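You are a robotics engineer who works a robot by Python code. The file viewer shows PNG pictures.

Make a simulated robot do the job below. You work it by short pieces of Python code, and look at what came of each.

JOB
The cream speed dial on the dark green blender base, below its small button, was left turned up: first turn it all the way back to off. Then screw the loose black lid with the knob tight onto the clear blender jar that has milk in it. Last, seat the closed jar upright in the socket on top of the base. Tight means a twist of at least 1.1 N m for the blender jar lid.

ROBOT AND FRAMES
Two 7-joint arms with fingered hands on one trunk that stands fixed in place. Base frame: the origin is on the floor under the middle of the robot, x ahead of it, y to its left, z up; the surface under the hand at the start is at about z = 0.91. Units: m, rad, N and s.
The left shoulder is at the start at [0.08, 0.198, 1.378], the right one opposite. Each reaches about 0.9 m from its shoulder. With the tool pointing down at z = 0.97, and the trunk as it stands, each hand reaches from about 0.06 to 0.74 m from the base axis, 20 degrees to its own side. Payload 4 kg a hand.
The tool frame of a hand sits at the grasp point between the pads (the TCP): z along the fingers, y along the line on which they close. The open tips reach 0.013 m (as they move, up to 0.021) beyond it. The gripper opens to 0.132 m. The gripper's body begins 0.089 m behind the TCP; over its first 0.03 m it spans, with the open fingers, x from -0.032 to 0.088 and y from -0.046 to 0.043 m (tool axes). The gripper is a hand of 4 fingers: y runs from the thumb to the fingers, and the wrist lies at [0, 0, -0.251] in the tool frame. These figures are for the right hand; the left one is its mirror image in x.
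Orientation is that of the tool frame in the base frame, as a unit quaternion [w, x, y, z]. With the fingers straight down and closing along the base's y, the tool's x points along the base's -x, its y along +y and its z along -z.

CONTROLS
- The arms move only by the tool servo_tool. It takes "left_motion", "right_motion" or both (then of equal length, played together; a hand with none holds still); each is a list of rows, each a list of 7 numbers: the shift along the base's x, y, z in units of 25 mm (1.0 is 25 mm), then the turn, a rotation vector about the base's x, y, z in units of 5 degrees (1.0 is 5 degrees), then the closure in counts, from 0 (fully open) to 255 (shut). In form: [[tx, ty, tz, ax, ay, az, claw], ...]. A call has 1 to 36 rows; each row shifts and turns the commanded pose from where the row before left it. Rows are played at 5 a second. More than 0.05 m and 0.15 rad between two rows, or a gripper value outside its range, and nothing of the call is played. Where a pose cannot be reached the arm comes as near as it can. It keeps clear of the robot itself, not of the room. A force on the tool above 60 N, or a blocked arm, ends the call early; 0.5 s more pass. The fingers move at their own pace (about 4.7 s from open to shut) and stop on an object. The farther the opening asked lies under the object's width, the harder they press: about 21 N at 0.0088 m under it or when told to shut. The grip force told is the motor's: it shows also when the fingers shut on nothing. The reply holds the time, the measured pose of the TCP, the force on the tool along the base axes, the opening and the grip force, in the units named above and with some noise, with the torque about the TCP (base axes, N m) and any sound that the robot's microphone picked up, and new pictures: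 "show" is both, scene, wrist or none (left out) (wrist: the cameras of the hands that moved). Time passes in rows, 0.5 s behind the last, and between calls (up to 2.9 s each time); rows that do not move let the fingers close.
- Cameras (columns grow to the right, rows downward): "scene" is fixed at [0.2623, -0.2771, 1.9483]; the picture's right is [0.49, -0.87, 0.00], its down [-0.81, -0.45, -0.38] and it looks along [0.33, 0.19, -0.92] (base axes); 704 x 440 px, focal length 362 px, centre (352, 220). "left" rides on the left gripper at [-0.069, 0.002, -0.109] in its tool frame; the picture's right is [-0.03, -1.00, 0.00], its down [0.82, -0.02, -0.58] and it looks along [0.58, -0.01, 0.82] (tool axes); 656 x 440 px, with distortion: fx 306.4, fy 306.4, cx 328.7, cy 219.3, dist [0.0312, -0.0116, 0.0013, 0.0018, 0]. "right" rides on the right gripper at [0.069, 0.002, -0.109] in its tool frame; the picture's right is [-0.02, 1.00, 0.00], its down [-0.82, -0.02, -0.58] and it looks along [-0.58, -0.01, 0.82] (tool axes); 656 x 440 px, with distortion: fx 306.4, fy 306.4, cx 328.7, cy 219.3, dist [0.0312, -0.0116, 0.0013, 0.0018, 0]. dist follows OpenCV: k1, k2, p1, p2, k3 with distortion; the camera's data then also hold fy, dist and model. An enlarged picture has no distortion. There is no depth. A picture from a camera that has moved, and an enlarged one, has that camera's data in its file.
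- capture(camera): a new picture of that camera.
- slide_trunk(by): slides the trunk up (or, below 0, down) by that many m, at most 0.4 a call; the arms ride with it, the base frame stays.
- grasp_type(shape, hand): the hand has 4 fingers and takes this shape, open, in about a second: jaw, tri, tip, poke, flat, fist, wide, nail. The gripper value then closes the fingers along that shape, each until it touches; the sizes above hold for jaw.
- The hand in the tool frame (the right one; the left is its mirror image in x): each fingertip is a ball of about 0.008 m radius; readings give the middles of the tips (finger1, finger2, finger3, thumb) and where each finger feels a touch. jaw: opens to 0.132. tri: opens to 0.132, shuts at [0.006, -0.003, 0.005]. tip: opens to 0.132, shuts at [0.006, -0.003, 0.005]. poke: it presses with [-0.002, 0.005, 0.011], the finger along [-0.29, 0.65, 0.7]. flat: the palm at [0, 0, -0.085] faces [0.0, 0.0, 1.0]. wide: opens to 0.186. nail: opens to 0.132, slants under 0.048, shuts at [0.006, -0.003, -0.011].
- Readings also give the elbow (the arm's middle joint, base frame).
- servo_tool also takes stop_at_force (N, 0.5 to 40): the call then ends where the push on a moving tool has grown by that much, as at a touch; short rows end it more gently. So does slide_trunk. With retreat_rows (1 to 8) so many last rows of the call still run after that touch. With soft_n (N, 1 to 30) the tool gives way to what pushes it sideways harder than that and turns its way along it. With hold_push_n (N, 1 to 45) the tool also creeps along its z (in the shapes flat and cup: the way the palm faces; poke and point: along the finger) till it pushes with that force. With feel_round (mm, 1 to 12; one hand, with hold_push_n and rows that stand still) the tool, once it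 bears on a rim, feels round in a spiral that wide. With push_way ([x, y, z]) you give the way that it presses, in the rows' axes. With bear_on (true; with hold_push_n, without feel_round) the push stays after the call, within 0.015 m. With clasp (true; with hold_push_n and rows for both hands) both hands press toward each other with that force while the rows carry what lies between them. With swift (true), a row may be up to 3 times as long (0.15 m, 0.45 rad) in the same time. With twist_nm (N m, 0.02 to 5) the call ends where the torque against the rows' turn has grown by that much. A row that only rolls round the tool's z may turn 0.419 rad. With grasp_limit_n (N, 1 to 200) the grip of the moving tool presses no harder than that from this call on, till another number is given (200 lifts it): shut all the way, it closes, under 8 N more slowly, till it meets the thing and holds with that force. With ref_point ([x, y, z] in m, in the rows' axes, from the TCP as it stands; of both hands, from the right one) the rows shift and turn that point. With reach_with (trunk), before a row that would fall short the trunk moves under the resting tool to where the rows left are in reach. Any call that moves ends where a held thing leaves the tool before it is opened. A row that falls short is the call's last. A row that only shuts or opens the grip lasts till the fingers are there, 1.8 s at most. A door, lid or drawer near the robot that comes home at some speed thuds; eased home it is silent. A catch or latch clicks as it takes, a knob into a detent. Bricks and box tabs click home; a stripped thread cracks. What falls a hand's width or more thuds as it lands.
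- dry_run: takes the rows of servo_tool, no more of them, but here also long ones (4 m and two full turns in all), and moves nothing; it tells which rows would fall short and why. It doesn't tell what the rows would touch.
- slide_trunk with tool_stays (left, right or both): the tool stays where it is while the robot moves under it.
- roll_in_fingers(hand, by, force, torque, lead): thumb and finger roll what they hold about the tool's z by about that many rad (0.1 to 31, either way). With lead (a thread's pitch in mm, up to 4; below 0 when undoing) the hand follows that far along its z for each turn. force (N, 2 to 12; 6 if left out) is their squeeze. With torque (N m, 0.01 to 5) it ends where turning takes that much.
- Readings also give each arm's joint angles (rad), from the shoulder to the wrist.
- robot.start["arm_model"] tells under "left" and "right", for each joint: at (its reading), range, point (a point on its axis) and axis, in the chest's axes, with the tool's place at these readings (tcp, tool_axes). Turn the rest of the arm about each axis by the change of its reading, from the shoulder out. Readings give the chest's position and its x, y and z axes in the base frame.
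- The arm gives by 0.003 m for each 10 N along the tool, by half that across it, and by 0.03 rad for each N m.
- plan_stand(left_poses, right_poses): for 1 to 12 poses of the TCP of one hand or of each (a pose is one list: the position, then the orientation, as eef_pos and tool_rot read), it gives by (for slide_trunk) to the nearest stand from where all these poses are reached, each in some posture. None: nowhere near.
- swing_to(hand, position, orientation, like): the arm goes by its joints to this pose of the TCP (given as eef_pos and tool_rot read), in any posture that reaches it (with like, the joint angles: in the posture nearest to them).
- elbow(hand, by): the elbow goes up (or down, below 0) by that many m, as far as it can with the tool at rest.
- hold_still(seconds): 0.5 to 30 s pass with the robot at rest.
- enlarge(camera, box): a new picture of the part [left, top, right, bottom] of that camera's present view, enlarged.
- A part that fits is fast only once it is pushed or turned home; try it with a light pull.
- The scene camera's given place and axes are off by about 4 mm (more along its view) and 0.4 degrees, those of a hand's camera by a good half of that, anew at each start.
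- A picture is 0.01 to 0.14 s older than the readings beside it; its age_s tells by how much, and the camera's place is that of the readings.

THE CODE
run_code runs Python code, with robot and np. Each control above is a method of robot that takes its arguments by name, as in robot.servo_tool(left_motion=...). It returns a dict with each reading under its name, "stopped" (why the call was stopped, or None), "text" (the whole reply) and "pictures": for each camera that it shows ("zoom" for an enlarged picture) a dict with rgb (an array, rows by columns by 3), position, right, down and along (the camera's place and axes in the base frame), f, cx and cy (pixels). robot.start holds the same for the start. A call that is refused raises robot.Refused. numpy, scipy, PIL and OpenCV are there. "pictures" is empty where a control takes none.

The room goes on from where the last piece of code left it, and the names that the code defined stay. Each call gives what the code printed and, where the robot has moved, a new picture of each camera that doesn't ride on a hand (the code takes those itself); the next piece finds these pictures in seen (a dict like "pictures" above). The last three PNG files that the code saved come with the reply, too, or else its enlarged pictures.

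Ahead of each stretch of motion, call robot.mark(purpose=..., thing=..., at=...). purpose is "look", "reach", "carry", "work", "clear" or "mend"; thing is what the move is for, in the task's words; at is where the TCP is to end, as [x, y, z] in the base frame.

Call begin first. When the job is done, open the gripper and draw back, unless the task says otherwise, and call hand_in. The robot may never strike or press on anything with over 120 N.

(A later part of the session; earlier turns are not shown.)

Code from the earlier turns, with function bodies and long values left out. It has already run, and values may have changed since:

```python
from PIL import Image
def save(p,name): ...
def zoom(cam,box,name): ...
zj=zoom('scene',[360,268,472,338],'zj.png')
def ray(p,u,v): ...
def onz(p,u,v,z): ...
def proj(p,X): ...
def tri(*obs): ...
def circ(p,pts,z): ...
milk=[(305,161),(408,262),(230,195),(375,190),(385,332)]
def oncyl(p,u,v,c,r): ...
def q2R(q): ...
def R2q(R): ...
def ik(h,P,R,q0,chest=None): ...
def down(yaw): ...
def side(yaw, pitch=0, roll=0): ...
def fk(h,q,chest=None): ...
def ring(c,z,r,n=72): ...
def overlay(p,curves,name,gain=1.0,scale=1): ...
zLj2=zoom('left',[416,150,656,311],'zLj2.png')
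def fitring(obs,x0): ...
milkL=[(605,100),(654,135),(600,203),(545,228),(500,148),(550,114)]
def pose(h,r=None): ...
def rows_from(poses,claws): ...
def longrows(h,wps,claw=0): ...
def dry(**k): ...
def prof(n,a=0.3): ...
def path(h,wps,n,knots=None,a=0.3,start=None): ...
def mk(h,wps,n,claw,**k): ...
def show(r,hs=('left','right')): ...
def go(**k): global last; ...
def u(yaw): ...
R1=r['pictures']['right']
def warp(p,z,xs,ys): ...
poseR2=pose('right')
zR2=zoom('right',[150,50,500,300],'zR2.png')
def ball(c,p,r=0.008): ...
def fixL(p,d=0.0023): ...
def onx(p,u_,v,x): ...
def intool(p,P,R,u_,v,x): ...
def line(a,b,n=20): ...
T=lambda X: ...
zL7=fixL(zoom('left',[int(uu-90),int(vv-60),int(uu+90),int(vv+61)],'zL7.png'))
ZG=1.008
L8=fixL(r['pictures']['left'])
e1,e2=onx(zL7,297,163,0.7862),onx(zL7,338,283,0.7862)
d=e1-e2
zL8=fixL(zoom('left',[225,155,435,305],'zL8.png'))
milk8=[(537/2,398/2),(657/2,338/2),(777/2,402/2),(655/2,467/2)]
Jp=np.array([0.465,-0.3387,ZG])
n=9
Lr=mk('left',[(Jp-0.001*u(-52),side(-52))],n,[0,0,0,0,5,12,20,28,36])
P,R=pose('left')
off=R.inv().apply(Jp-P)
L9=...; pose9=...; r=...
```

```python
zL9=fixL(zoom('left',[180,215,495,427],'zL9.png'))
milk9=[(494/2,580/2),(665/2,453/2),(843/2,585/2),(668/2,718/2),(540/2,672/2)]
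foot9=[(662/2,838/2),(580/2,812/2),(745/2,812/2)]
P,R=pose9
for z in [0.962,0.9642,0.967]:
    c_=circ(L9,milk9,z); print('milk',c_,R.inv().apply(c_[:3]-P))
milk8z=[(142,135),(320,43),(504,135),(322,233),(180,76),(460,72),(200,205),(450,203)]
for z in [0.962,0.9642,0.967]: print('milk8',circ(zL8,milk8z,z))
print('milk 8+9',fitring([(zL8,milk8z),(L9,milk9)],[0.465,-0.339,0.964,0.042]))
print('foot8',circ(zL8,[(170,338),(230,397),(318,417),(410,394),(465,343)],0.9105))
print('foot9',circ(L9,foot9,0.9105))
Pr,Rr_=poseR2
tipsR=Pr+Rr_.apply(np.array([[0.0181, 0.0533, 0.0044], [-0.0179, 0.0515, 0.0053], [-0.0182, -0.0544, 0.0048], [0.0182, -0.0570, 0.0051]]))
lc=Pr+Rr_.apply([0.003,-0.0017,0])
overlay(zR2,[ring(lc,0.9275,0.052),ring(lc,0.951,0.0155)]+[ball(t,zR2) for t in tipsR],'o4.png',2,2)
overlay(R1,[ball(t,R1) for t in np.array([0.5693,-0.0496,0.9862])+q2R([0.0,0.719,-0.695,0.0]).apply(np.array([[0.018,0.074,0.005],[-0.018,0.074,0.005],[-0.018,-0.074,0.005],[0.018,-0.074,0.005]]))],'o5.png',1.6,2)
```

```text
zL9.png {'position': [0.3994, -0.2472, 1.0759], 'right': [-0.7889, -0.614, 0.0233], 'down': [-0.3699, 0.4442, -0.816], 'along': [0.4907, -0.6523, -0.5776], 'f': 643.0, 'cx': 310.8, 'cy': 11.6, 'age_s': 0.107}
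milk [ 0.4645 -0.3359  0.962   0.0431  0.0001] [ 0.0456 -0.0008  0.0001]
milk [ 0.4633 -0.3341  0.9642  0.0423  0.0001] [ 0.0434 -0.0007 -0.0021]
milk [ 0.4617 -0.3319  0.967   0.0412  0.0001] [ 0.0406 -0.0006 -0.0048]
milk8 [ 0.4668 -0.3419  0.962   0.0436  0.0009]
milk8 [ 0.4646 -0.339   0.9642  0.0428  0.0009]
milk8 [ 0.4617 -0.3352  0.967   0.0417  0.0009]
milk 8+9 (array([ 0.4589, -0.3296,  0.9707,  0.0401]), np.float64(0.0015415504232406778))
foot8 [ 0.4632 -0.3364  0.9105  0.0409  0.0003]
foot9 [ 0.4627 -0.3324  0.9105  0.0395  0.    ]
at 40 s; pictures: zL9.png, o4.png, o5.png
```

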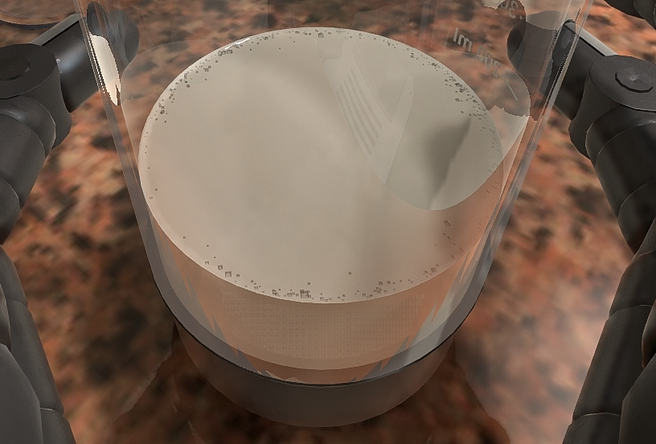

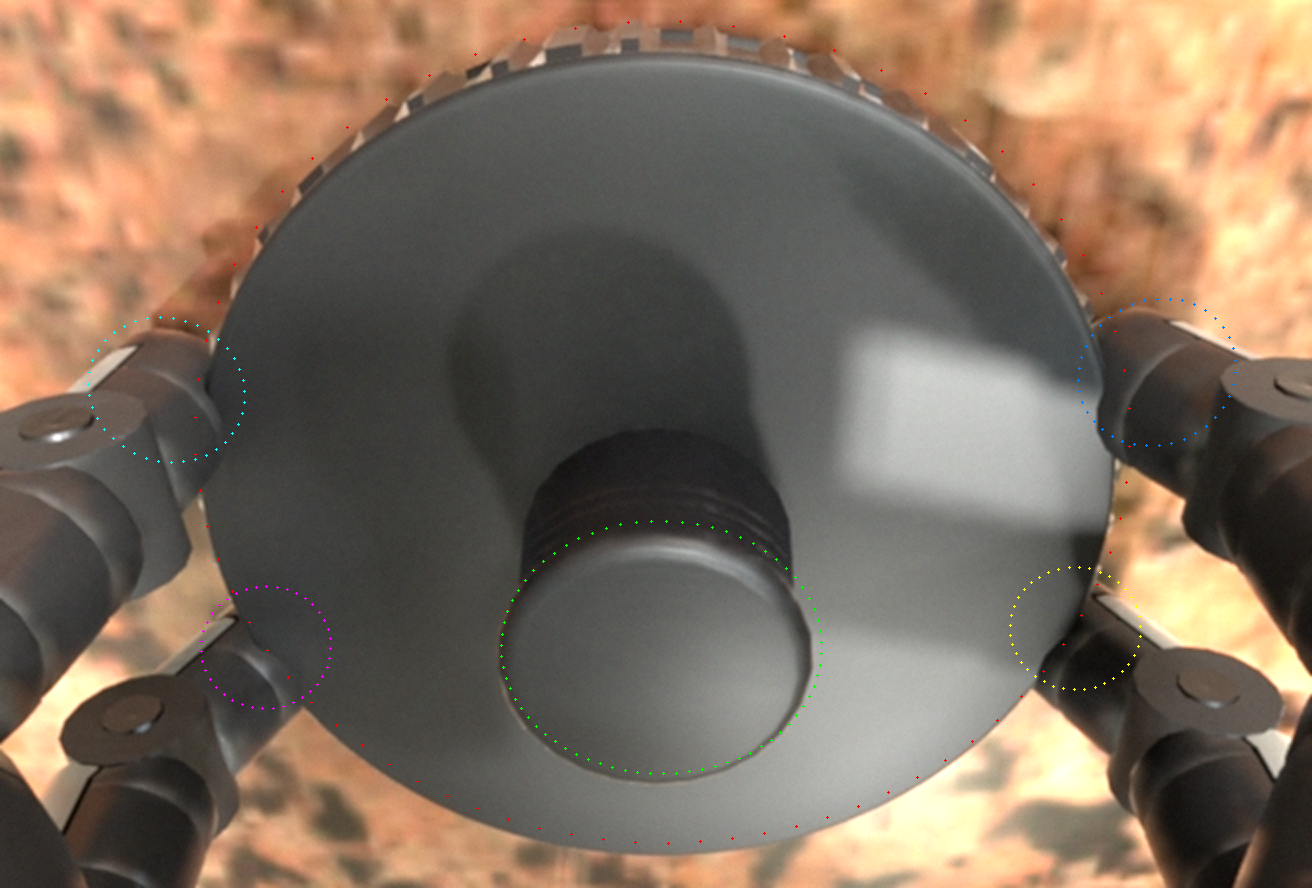

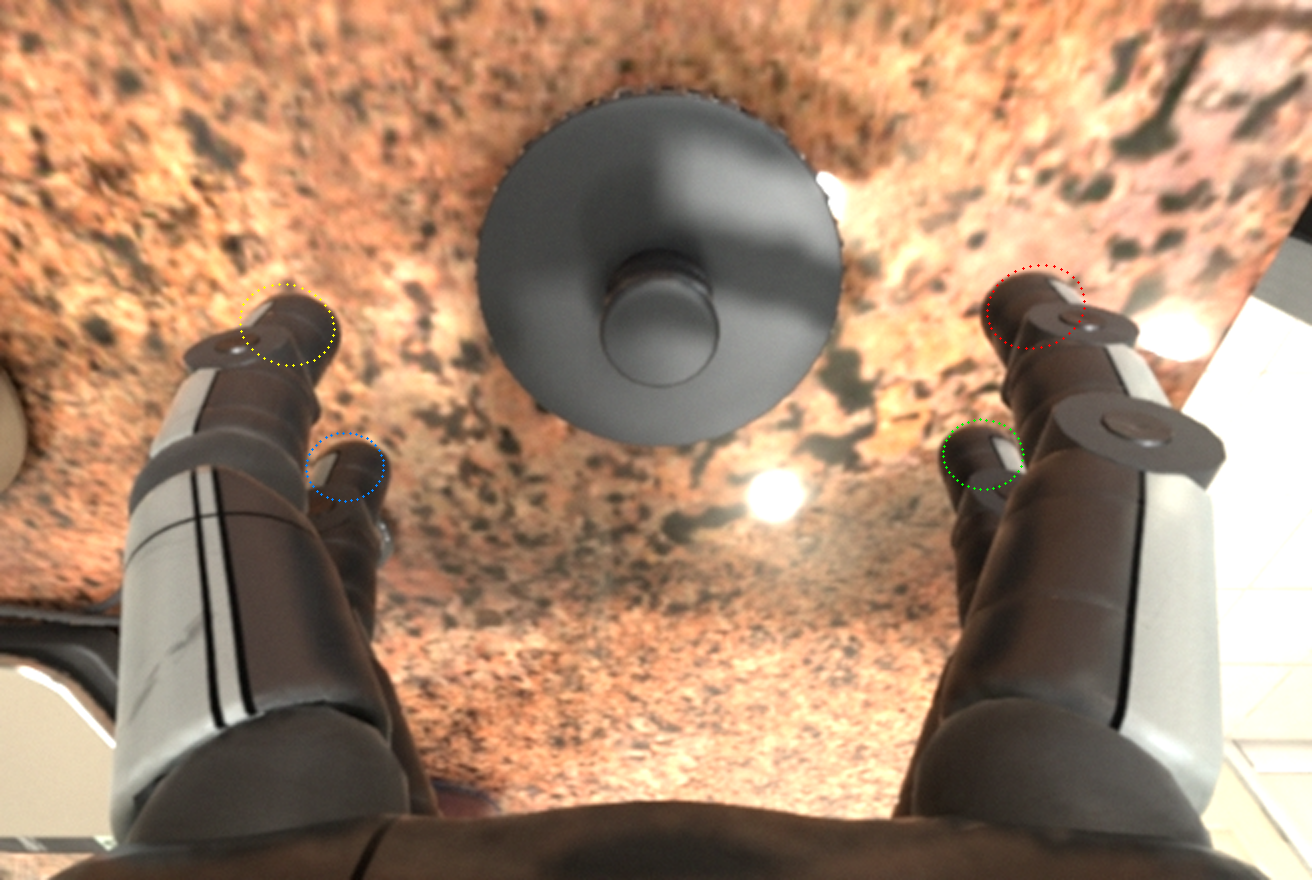

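```python
JT=np.array([0,-0.0028,-0.003]); LT=np.array([0.0028,-0.0019,0])
def fixL(p,d=0.0005):
    p=dict(p); p['position']=np.array(p['position'])-d*np.array(p['right']); return p
Pr,Rr_=pose('right'); Pr=np.array([0.5645,-0.2155,1.1215]); lc=Pr+Rr_.apply(LT); print('lid centre',lc)
P,R=pose('left'); Rw_=side(-33)
tgt=np.array([lc[0],lc[1],P[2]])-Rw_.apply(JT)
robot.mark(purpose='carry',thing='clear blender jar with milk',at=tgt.tolist())
up=np.array([0,0,0.011])
Lr=mk('left',[(P+up*0.8+0.04*(tgt-P),side(-51.3)),((P+tgt)/2+up,side(-42.5)),(tgt+up*0.7-0.04*(tgt-P),side(-33.7)),(tgt,Rw_)],18,255,knots=[0,0.1,0.5,0.88,1],a=0.35)
r=go(left_motion=Lr+[[0,0,0,0,0,0,255]]*2,show='both')
L10=fixL(r['pictures']['left']); R10=robot.capture(camera='right')['pictures']['right']
P,R=pose('left'); jc=P+R.apply(JT); Pr,Rr_=pose('right'); lc=Pr+Rr_.apply(LT); print('jar',jc,'lid',lc)
overlay(L10,[ring(jc,1.0736,0.0488),ring(jc,0.9642,0.0418),ring(jc,0.9105,0.040)],'l10.png',1.4,2)
overlay(R10,[ring(jc,1.0736,0.0488),ring(jc,0.9642,0.0418),ring(jc,0.9105,0.040),ring(lc,lc[2]+0.0023,0.052)],'r10.png',1.6,2)
zj10=zoom('scene',[325,200,465,288],'zj10.png')
```

```text
lid centre [ 0.5672 -0.2135  1.1215]
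left max step 0.017 m 0.030 rad
t 44.6 stopped: None
left pos [0.5718, -0.2133, 1.0082] rot [0.676, 0.199, 0.68, -0.201] F [-0.5, 0.8, -4.2] T [-0.02, 0.01, 0.05] w 0.082 g 21.3
   q [-0.787, 0.038, 0.19, 1.33, 1.438, 0.246, 0.009] tips [[-0.0186, 0.0484, 0.005], [0.0179, 0.0455, 0.0053], [0.0182, -0.0514, 0.0051], [-0.0181, -0.0533, 0.0047]]
right pos [0.5663, -0.2164, 1.1204] rot [-0.001, 1.0, 0.016, -0.004] F [-0.3, -0.7, -0.8] T [0.02, -0.02, 0.03] w 0.0912 g 21.0
   q [0.037, 0.169, 1.648, 0.178, 2.039, 2.648, -2.744] tips [[0.0181, 0.0533, 0.0044], [-0.0179, 0.0515, 0.0053], [-0.0182, -0.0544, 0.0048], [0.0189, -0.0571, 0.0057]]
   left_mean force : [0.37, -0.15, -4.47]
   left_touch : [[-0.0189, 0.0436, 0.0043], [0.0181, 0.0427, 0.0038], [0.0179, -0.0462, 0.0039], [-0.0189, -0.0493, -0.0001]]
   right_mean force : [-0.03, -0.16, -0.48]
   right_touch : [[0.0172, 0.0488, 0.0037], [-0.0159, 0.0482, 0.0045], [-0.0173, -0.0512, 0.0039], [0.0164, -0.0524, 0.0021]]
   left joints allow a turn about the tool's z of : [3.84, -2.967]
chest [0.0121, -0.0017, 1.375]
jar [ 0.5678 -0.214   1.0082] lid [ 0.569  -0.2144  1.1204]
zj10.png {'position': [0.2623, -0.2771, 1.9483], 'right': [0.4857, -0.8741, 0.0], 'down': [-0.808, -0.449, -0.3815], 'along': [0.3335, 0.1853, -0.9244], 'f': 1811.9, 'cx': 137.0, 'cy': 100.0, 'age_s': 0.086}
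at 45 s; pictures: scene, l10.png, r10.png, zj10.png
```

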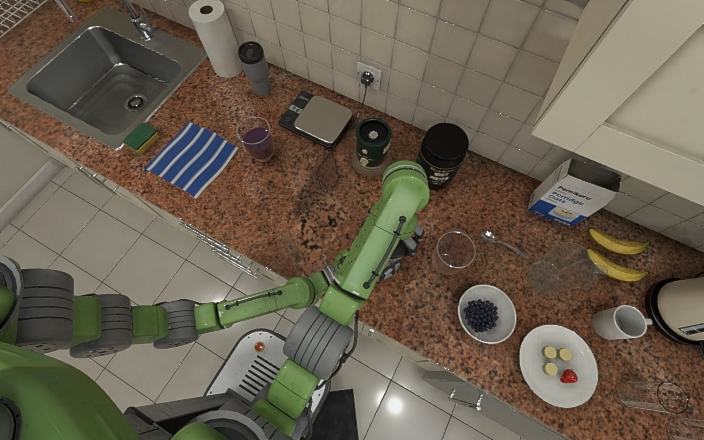

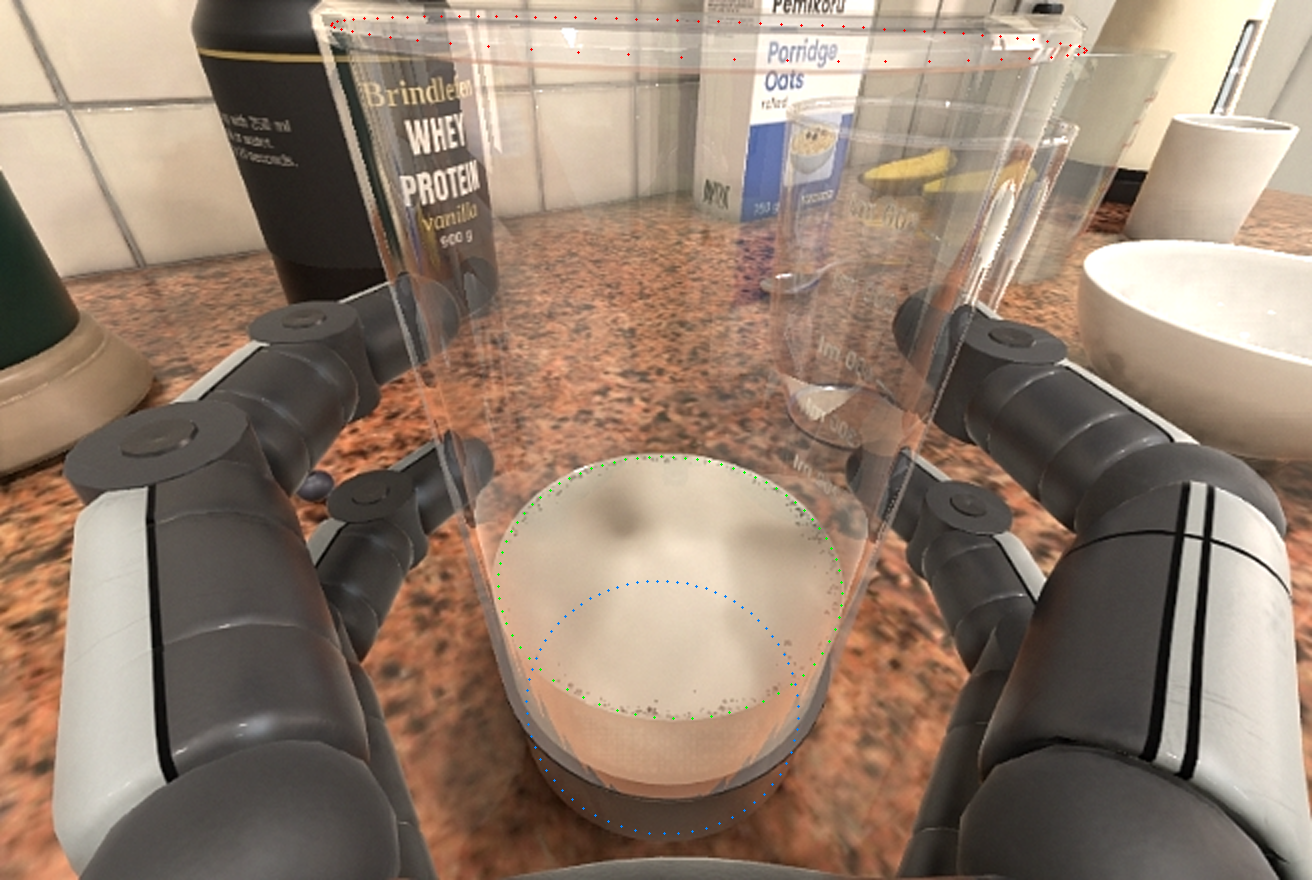

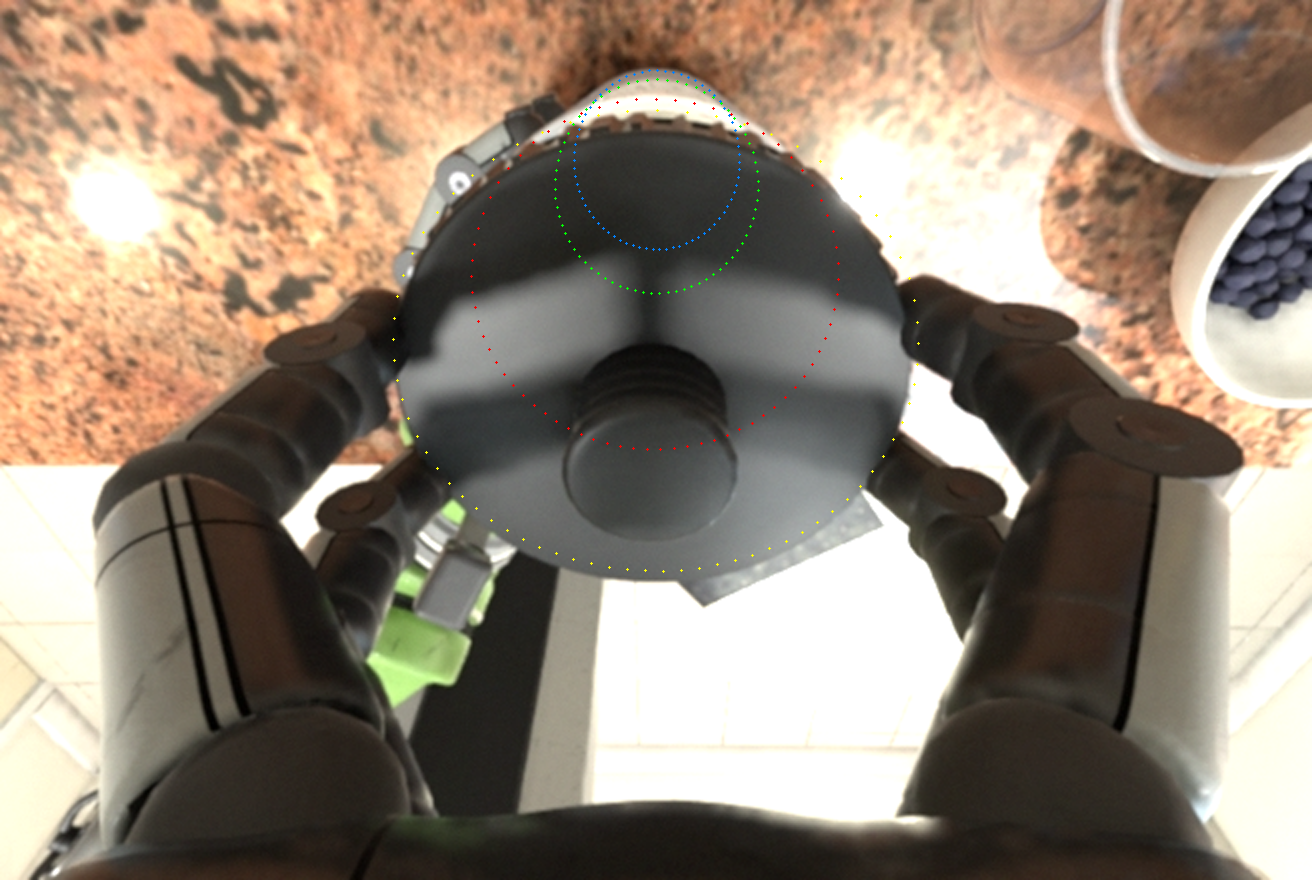

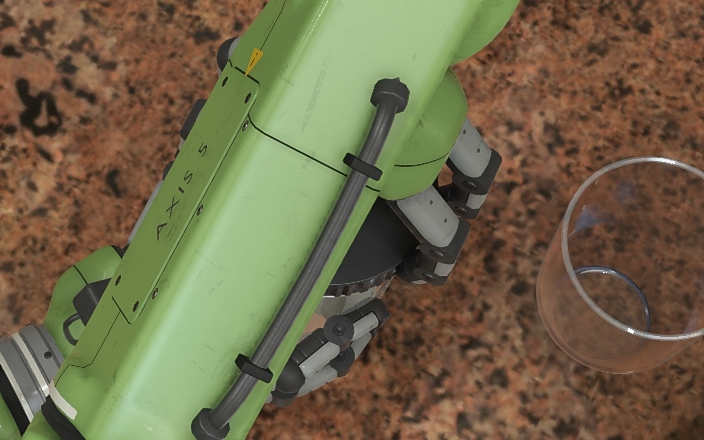

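```python
zR10=zoom('right',[230,10,430,144],'zR10.png')
overlay(zR10,[ring(jc,1.0755,0.0492,240),ring(jc,0.9642,0.0418,120),ring(jc,0.935,0.0436,120),ring(lc,lc[2]+0.0023,0.051,240)],'o6.png',1.3,2)
zL10=fixL(zoom('left',[130,0,570,120],'zL10.png'))
overlay(zL10,[ring(jc,1.0755,0.0492,120),ring(jc,1.0695,0.0492,120)],'o7.png',1.3,2)
```

```text
zR10.png {'position': [0.6356, -0.2146, 1.2296], 'right': [0.0078, -1.0, -0.0019], 'down': [-0.8108, -0.0075, 0.5853], 'along': [-0.5853, -0.003, -0.8108], 'f': 1009.3, 'cx': 324.2, 'cy': 686.8, 'age_s': 0.108}
zL10.png {'position': [0.4807, -0.1507, 1.0775], 'right': [-0.5437, -0.8388, 0.0289], 'down': [-0.5008, 0.2965, -0.8133], 'along': [0.6736, -0.4566, -0.5812], 'f': 463.5, 'cx': 297.9, 'cy': 332.8, 'age_s': 0.088}
at 45 s; pictures: o6.png, zL10.png, o7.png
```

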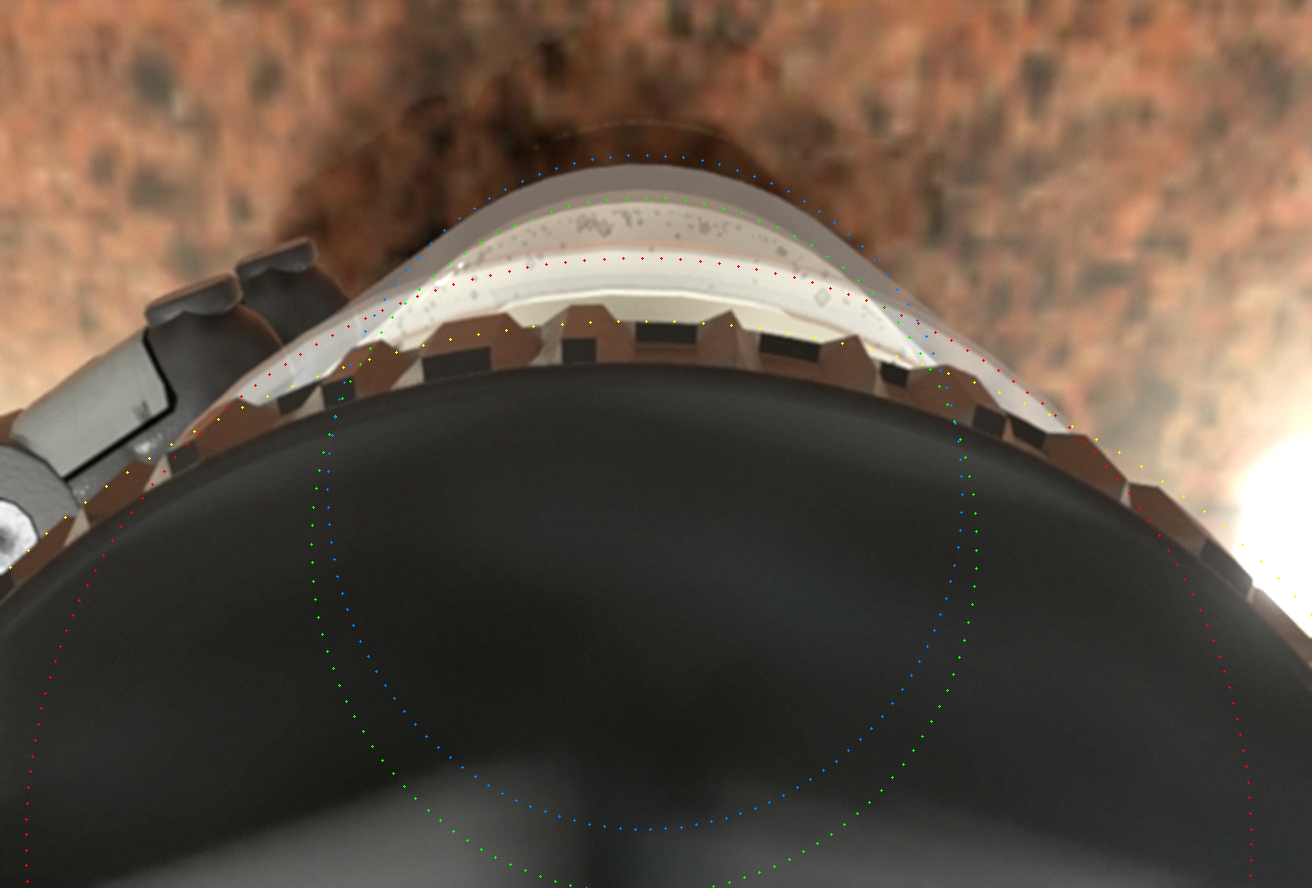

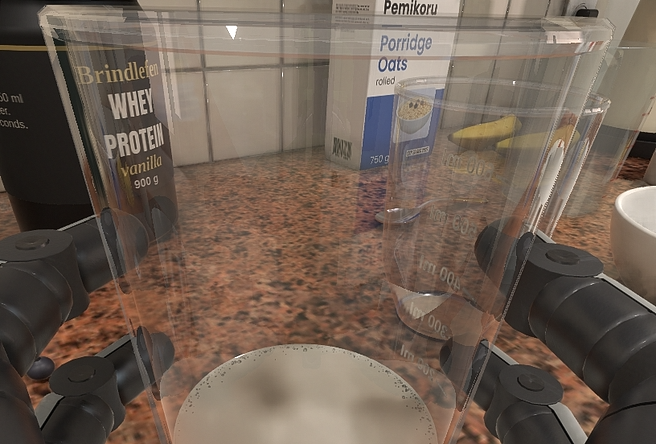

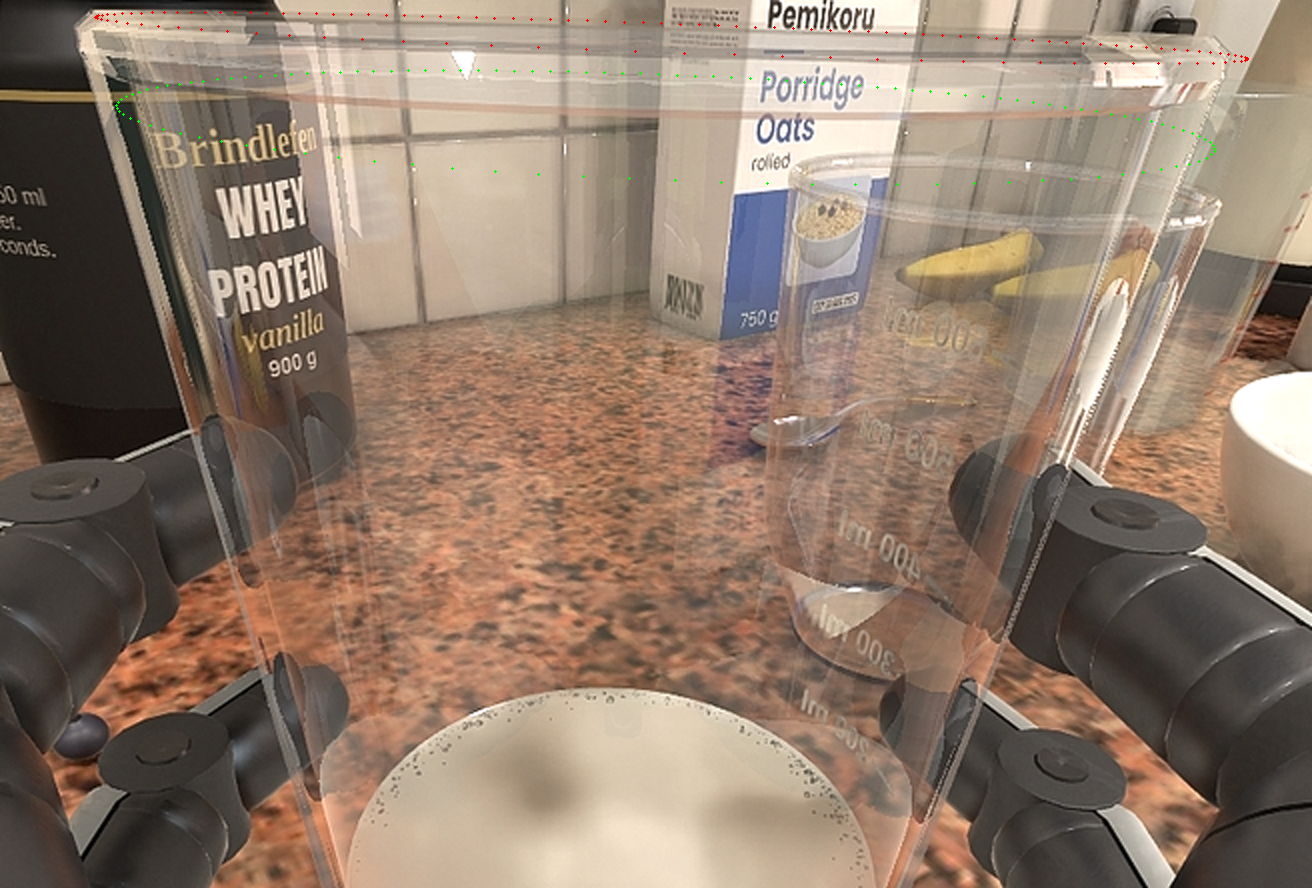

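```python
P,R=pose('left'); jc=P+R.apply(JT)
tR=np.array([jc[0]+0.0005,jc[1]+0.0002,1.093])-down(182).apply(LT)
robot.mark(purpose='carry',thing='black lid with the knob',at=[float(tR[0]),float(tR[1]),1.085])
n=8
Rr=mk('right',[(tR,down(182))],n,255,a=0.2)
Lr=mk('left',[(P+[0,0,-0.002],side(-33))],4,255)+[[0,0,0,0,0,0,255]]*4
r=go(left_motion=Lr,right_motion=Rr,show='wrist')
P,R=pose('left'); jc=P+R.apply(JT); Pr,Rr_=pose('right'); lc=Pr+Rr_.apply(LT); print('jar',jc,'lid',lc)
zL11=fixL(zoom('left',[100,0,600,200],'zL11.png'))
zR11=zoom('right',[230,10,430,144],'zR11.png')
zj11=zoom('scene',[365,225,435,269],'zj11.png')
```

```text
right max step 0.004 m 0.001 rad
left max step 0.001 m 0.002 rad
t 46.7 stopped: None
left pos [0.572, -0.2126, 1.0075] rot [0.678, 0.202, 0.678, -0.2] F [0.7, -0.7, -2.6] T [-0.05, -0.01, -0.02] w 0.082 g 21.1
   q [-0.787, 0.056, 0.161, 1.339, 1.398, 0.246, 0.044] tips [[-0.0186, 0.0484, 0.005], [0.0179, 0.0455, 0.0053], [0.0182, -0.0514, 0.0051], [-0.0181, -0.0533, 0.0047]]
right pos [0.5638, -0.2155, 1.0936] rot [0.0, 1.0, 0.02, 0.001] F [0.6, 0.0, 0.0] T [-0.01, 0.03, -0.03] w 0.0912 g 21.1
   q [0.033, 0.087, 1.599, 0.288, 2.096, 2.574, -2.69] tips [[0.0181, 0.0533, 0.0044], [-0.0179, 0.0515, 0.0053], [-0.0182, -0.0544, 0.0048], [0.0189, -0.0571, 0.0057]]
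   left_touch : [[-0.0189, 0.0442, 0.0043], [0.0188, 0.042, 0.0044], [0.0177, -0.0459, 0.0042], [-0.0186, -0.0497, 0.0003]]
   right_touch : [[0.0177, 0.049, 0.004], [-0.0165, 0.0474, 0.0038], [-0.0165, -0.0507, 0.0036], [0.0171, -0.0523, 0.0017]]
   left joints allow a turn about the tool's z of : [3.84, -2.967]
   right joints allow a turn about the tool's z of : [5.934, -0.349]
chest [0.0118, -0.0016, 1.375]
jar [ 0.568  -0.2133  1.0075] lid [ 0.5665 -0.2135  1.0936]
zL11.png {'position': [0.481, -0.1515, 1.0762], 'right': [-0.5441, -0.8388, 0.0225], 'down': [-0.4951, 0.2993, -0.8157], 'along': [0.6774, -0.4549, -0.5781], 'f': 408.5, 'cx': 301.9, 'cy': 293.3, 'age_s': 0.095}
zR11.png {'position': [0.6322, -0.2128, 1.2022], 'right': [0.0159, -0.9999, 0.0039], 'down': [-0.8175, -0.0108, 0.5759], 'along': [-0.5758, -0.0124, -0.8176], 'f': 1009.3, 'cx': 324.2, 'cy': 686.8, 'age_s': 0.082}
zj11.png {'position': [0.2623, -0.2771, 1.9483], 'right': [0.4857, -0.8741, 0.0], 'down': [-0.808, -0.449, -0.3815], 'along': [0.3335, 0.1853, -0.9244], 'f': 3623.8, 'cx': -128.0, 'cy': -50.0, 'age_s': 0.093}
at 47 s; pictures: scene, zL11.png, zR11.png, zj11.png
```

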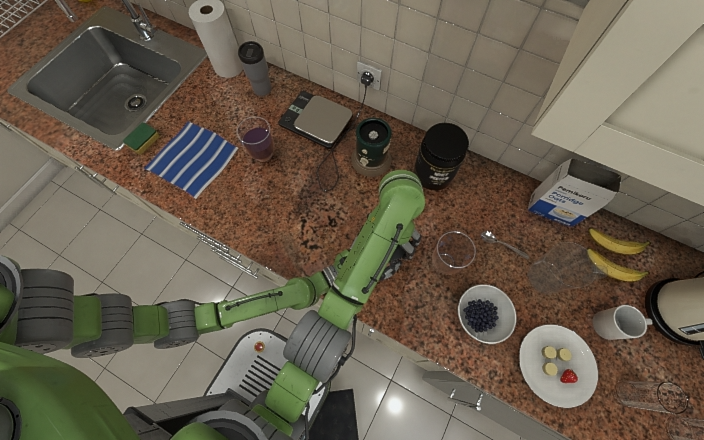

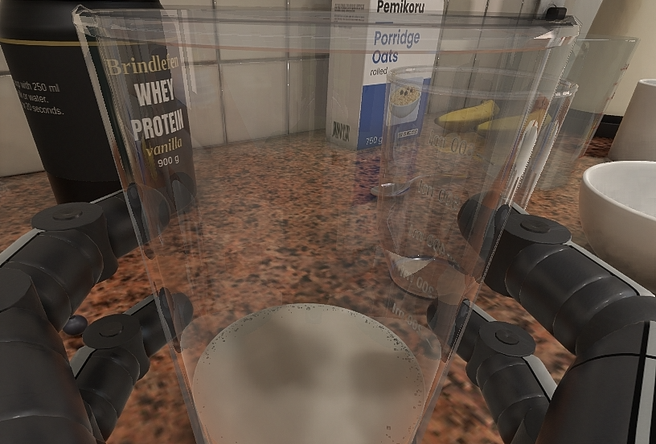

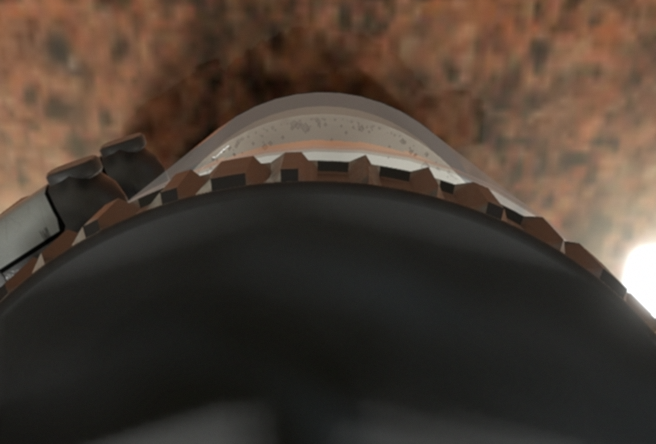

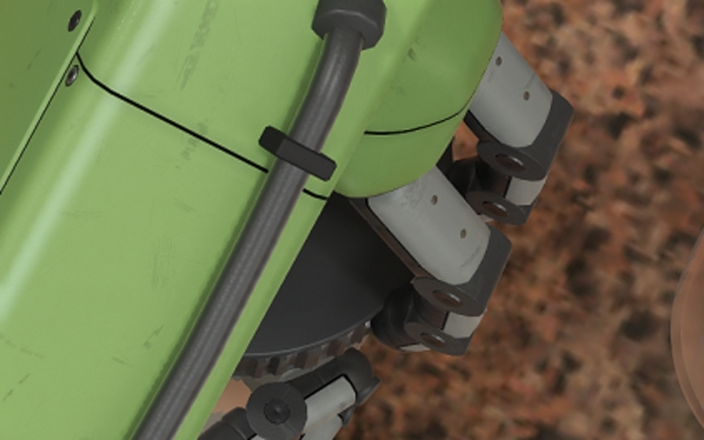

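```python
Rr=[[0.0009/0.025,0,-0.001/0.025,0,0,0,255]]*2+[[0,0,-0.0015/0.025,0,0,0,255]]*12
r=go(right_motion=Rr,stop_at_force=4)
P,R=pose('left'); jc=P+R.apply(JT); Pr,Rr_=pose('right'); lc=Pr+Rr_.apply(LT); print('jar',jc,'lid',lc)
zL12=fixL(zoom('left',[100,0,600,200],'zL12.png'))
zR12=zoom('right',[150,20,500,300],'zR12.png')
```

```text
t 48.6 stopped: stopped in row 7 (right hand): the force on the tool changed by as much as was asked; the commanded pose now lies on the row's line, as far along as the tool got
left pos [0.5719, -0.2126, 1.0075] rot [0.679, 0.2, 0.678, -0.199] F [0.4, -0.1, -2.6] T [-0.07, 0.01, -0.03] w 0.082 g 20.6
   q [-0.787, 0.056, 0.161, 1.337, 1.398, 0.246, 0.044] tips [[-0.0186, 0.0484, 0.005], [0.0179, 0.0455, 0.0053], [0.0182, -0.0514, 0.0051], [-0.0181, -0.0533, 0.0047]]
right pos [0.5658, -0.2141, 1.0889] rot [-0.001, 1.0, 0.021, 0.002] F [0.3, -0.1, 0.4] T [0.07, -0.08, 0.02] w 0.0911 g 20.4
   q [0.033, 0.091, 1.576, 0.304, 2.108, 2.562, -2.677] tips [[0.0181, 0.0533, 0.0044], [-0.0179, 0.0515, 0.0053], [-0.0182, -0.0544, 0.0048], [0.0183, -0.0578, 0.0056]]
   left_touch : [[-0.0187, 0.044, 0.0041], [0.0178, 0.0413, 0.0039], [0.0182, -0.0457, 0.004], [-0.0186, -0.049, -0.0003]]
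   right_touch : [[0.0171, 0.0487, 0.0038], [-0.0155, 0.0485, 0.0038], [-0.0171, -0.0509, 0.0042], [0.0173, -0.0509, 0.0018]]
   right joints allow a turn about the tool's z of : [5.934, -0.349]
   stopped in row 7 (right hand) : the force on the tool changed by as much as was asked; the commanded pose now lies on the row's line, as far along as the tool got
chest [0.0116, -0.0015, 1.375]
jar [ 0.5679 -0.2133  1.0075] lid [ 0.5685 -0.2121  1.0889]
zL12.png {'position': [0.481, -0.1514, 1.0762], 'right': [-0.544, -0.8388, 0.0229], 'down': [-0.4953, 0.2991, -0.8157], 'along': [0.6773, -0.455, -0.5781], 'f': 408.5, 'cx': 301.9, 'cy': 293.3, 'age_s': 0.095}
zR12.png {'position': [0.6357, -0.2127, 1.1983], 'right': [0.0156, -0.9999, -0.0008], 'down': [-0.8183, -0.0132, 0.5748], 'along': [-0.5747, -0.0083, -0.8184], 'f': 488.9, 'cx': 334.5, 'cy': 315.3, 'age_s': 0.082}
at 49 s; pictures: scene, zL12.png, zR12.png
```

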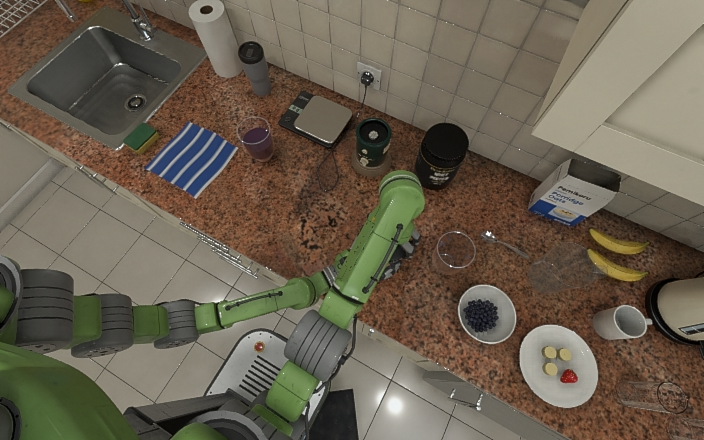

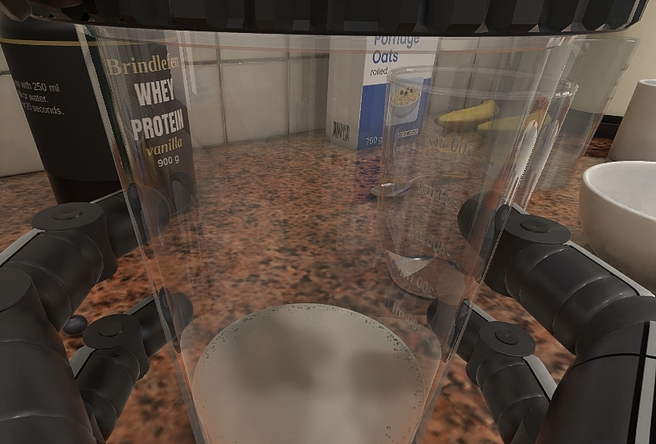

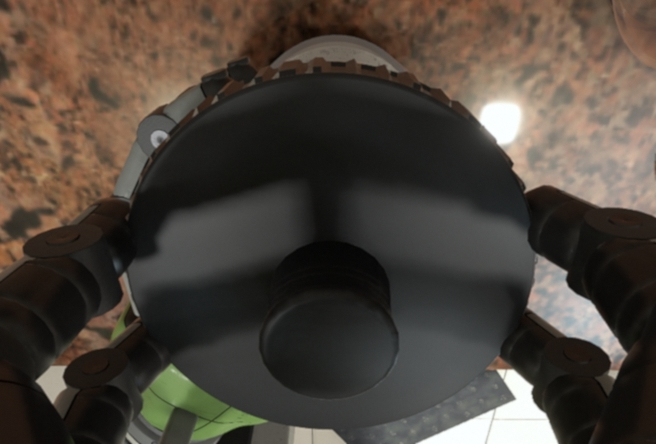

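```python
za=fixL(zoom('left',[90,0,210,70],'za.png')); zb_=fixL(zoom('left',[490,0,610,70],'zb_.png'))
for z_,n_ in [(za,'za.png'),(zb_,'zb_.png')]:
    Image.fromarray((255*(z_['rgb']/255.)**0.55).astype(np.uint8)).save(n_)
def az(p,u_,v):
    o,d=ray(p,u_,v); return np.degrees(np.arctan2(d[1],d[0]))
print('rim',az(zL11,73,16),az(zL11,580,28),'lid',az(zL12,24,10),az(zL12,642,22))
```

```text
za.png {'position': [0.481, -0.1514, 1.0762], 'right': [-0.544, -0.8388, 0.0229], 'down': [-0.4953, 0.2991, -0.8157], 'along': [0.6773, -0.455, -0.5781], 'f': 1698.9, 'cx': 1308.0, 'cy': 1219.9, 'age_s': 0.095}
zb_.png {'position': [0.481, -0.1514, 1.0762], 'right': [-0.544, -0.8388, 0.0229], 'down': [-0.4953, 0.2991, -0.8157], 'along': [0.6773, -0.455, -0.5781], 'f': 1724.5, 'cx': -890.3, 'cy': 1238.3, 'age_s': 0.095}
rim -8.118110847995466 -62.749207810259115 lid -3.7761034967626417 -67.74199709475651
at 49 s; pictures: za.png, zb_.png
```

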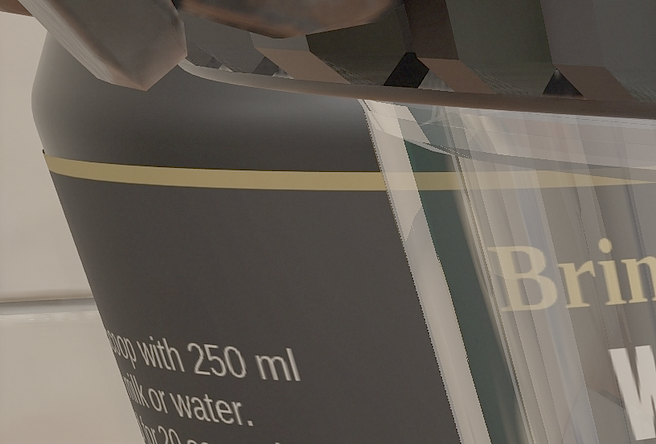

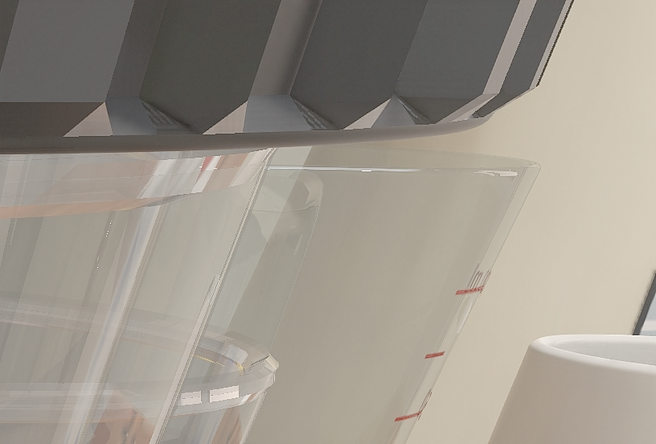

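```python
def cen(a1,a2,r_,o):
    h=np.radians(abs(a1-a2)/2); d=r_/np.sin(h); return (a1+a2)/2,np.degrees(h),d,o[:2]+d*u((a1+a2)/2)[:2]
o=za['position']
print('lid bottom',cen(az(za,180,66),az(zb_,497,112),0.0527,o))
print('lid ribs right',az(zb_,536,88))
print('jar top',cen(az(za,360,102),az(zb_,276,150),0.0485,o))
print('rim',cen(-8.118,-62.749,0.049,o))
for nm,p,u_,v,dd in [('left',za,180,66,0.09),('right',zb_,497,112,0.09),('near',zL12,330,30,0.052)]:
    o_,d=ray(p,u_,v); print(nm,o_[2]+d[2]/np.linalg.norm(d[:2])*dd)
zR12b=zoom('right',[230,10,430,144],'zR12b.png')
overlay(zR12b,[ring(jc,1.0715,0.0485,240),ring(jc,0.9642,0.0418,120),ring(jc,0.935,0.0436,120),ring(lc,lc[2]+0.0023,0.051,240)],'o6.png',1.3,2)
lidT=[(203/2,470/2),(660/2,55/2),(1115/2,470/2),(660/2,855/2),(330/2,180/2),(985/2,180/2),(350/2,750/2),(975/2,745/2)]
Pr2,Rr2=poseR2
for z in [0.924,0.926,0.928]:
    c_=circ(zR2,lidT,z); print(c_,Rr2.inv().apply(c_[:3]-Pr2))
print(Rr2.inv().apply(zR2['position']-Pr2))
```

```text
lid bottom (np.float64(-35.59292360969148), np.float64(31.38237364505895), np.float64(0.10120077065022319), array([ 0.5636, -0.2099]))
lid ribs right -67.52609792879515
jar top (np.float64(-35.41024981988098), np.float64(27.40594494433723), np.float64(0.10536791956008701), array([ 0.5671, -0.212 ]))
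rim (-35.4335, np.float64(27.3155), np.float64(0.10677941834204532), array([ 0.5683, -0.2129]))
left 1.0736243983275757
right 1.0745052110642257
near 1.0739715492162627
zR12b.png {'position': [0.6357, -0.2127, 1.1983], 'right': [0.0156, -0.9999, -0.0008], 'down': [-0.8183, -0.0132, 0.5748], 'along': [-0.5747, -0.0083, -0.8184], 'f': 1009.3, 'cx': 324.2, 'cy': 686.8, 'age_s': 0.082}
[ 0.5733 -0.0465  0.924   0.0534  0.0002] [-0.002  -0.0023  0.0012]
[ 0.5733 -0.0478  0.926   0.0524  0.0002] [-0.0007 -0.0022 -0.0008]
[ 0.5733 -0.0491  0.928   0.0514  0.0002] [ 0.0006 -0.0022 -0.0028]
[ 0.069   0.0005 -0.1091]
at 49 s; pictures: zR12b.png, o6.png
```

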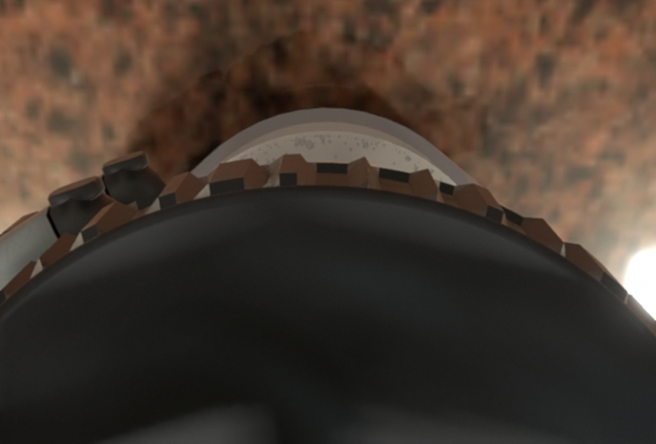

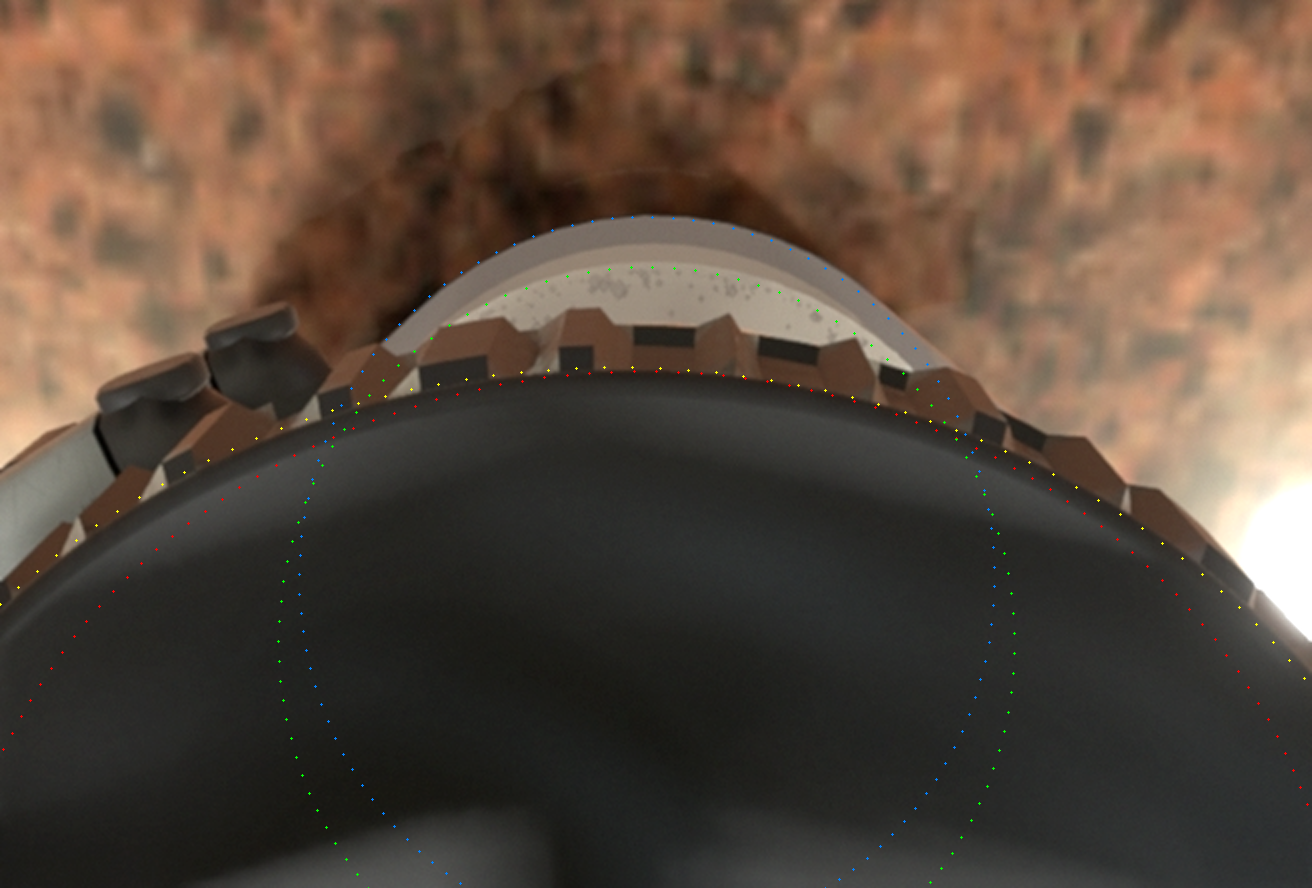

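```python
Rr=[[0.0006/0.025,-0.0002/0.025,0,0,0,0,255]]*4+[[0,0,0,0,0,0,255]]*5
r=go(right_motion=Rr,hold_push_n=4)
P,R=pose('left'); jc=P+R.apply(JT); Pr,Rr_=pose('right'); lc=Pr+Rr_.apply(LT); print('jar',jc,'lid',lc)
def gam(z_,n_,g=0.55): Image.fromarray((255*(z_['rgb']/255.)**g).astype(np.uint8)).save(n_)
zL13=fixL(zoom('left',[60,0,640,200],'zL13.png')); gam(zL13,'zL13.png')
za=fixL(zoom('left',[90,0,230,90],'za.png')); zb_=fixL(zoom('left',[470,0,610,90],'zb_.png')); gam(za,'za.png'); gam(zb_,'zb_.png')
```

```text
t 50.9 stopped: None
left pos [0.5721, -0.2127, 1.0076] rot [0.678, 0.202, 0.678, -0.2] F [1.7, -0.3, -2.4] T [-0.04, 0.0, -0.02] w 0.082 g 20.9
   q [-0.785, 0.058, 0.161, 1.335, 1.4, 0.246, 0.042] tips [[-0.0186, 0.0484, 0.005], [0.0179, 0.0455, 0.0053], [0.0182, -0.0514, 0.0051], [-0.0181, -0.0533, 0.0047]]
right pos [0.5688, -0.2143, 1.0882] rot [0.002, 1.0, 0.02, 0.003] F [-1.5, 0.5, 2.6] T [-0.05, -0.15, -0.01] w 0.0911 g 21.1
   q [0.033, 0.099, 1.56, 0.309, 2.114, 2.552, -2.67] tips [[0.0181, 0.0533, 0.0044], [-0.0179, 0.0515, 0.0053], [-0.0182, -0.0544, 0.0048], [0.0183, -0.0578, 0.0056]]
   left_mean force : [1.04, -0.31, -2.41]
   left_touch : [[-0.0187, 0.0437, 0.0032], [0.0181, 0.042, 0.0035], [0.018, -0.0458, 0.0039], [-0.0195, -0.0491, -0.0004]]
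   right_mean force : [-0.74, 0.44, 3.22]
   right_touch : [[0.0166, 0.0496, 0.0037], [-0.016, 0.0469, 0.0038], [-0.0172, -0.0503, 0.0042], [0.0178, -0.0517, 0.0023]]
   right joints allow a turn about the tool's z of : [5.934, -0.349]
chest [0.0115, -0.0008, 1.3746]
jar [ 0.5681 -0.2134  1.0076] lid [ 0.5715 -0.2123  1.0882]
zL13.png {'position': [0.4812, -0.1515, 1.0763], 'right': [-0.5441, -0.8388, 0.0228], 'down': [-0.4956, 0.2993, -0.8154], 'along': [0.677, -0.4549, -0.5785], 'f': 353.1, 'cx': 305.9, 'cy': 253.5, 'age_s': 0.103}
za.png {'position': [0.4812, -0.1515, 1.0763], 'right': [-0.5441, -0.8388, 0.0228], 'down': [-0.4956, 0.2993, -0.8154], 'along': [0.677, -0.4549, -0.5785], 'f': 1455.7, 'cx': 1121.0, 'cy': 1041.1, 'age_s': 0.103}
zb_.png {'position': [0.4812, -0.1515, 1.0763], 'right': [-0.5441, -0.8388, 0.0228], 'down': [-0.4956, 0.2993, -0.8154], 'along': [0.677, -0.4549, -0.5785], 'f': 1477.0, 'cx': -668.8, 'cy': 1048.6, 'age_s': 0.103}
at 51 s; pictures: scene, zL13.png, za.png, zb_.png
```

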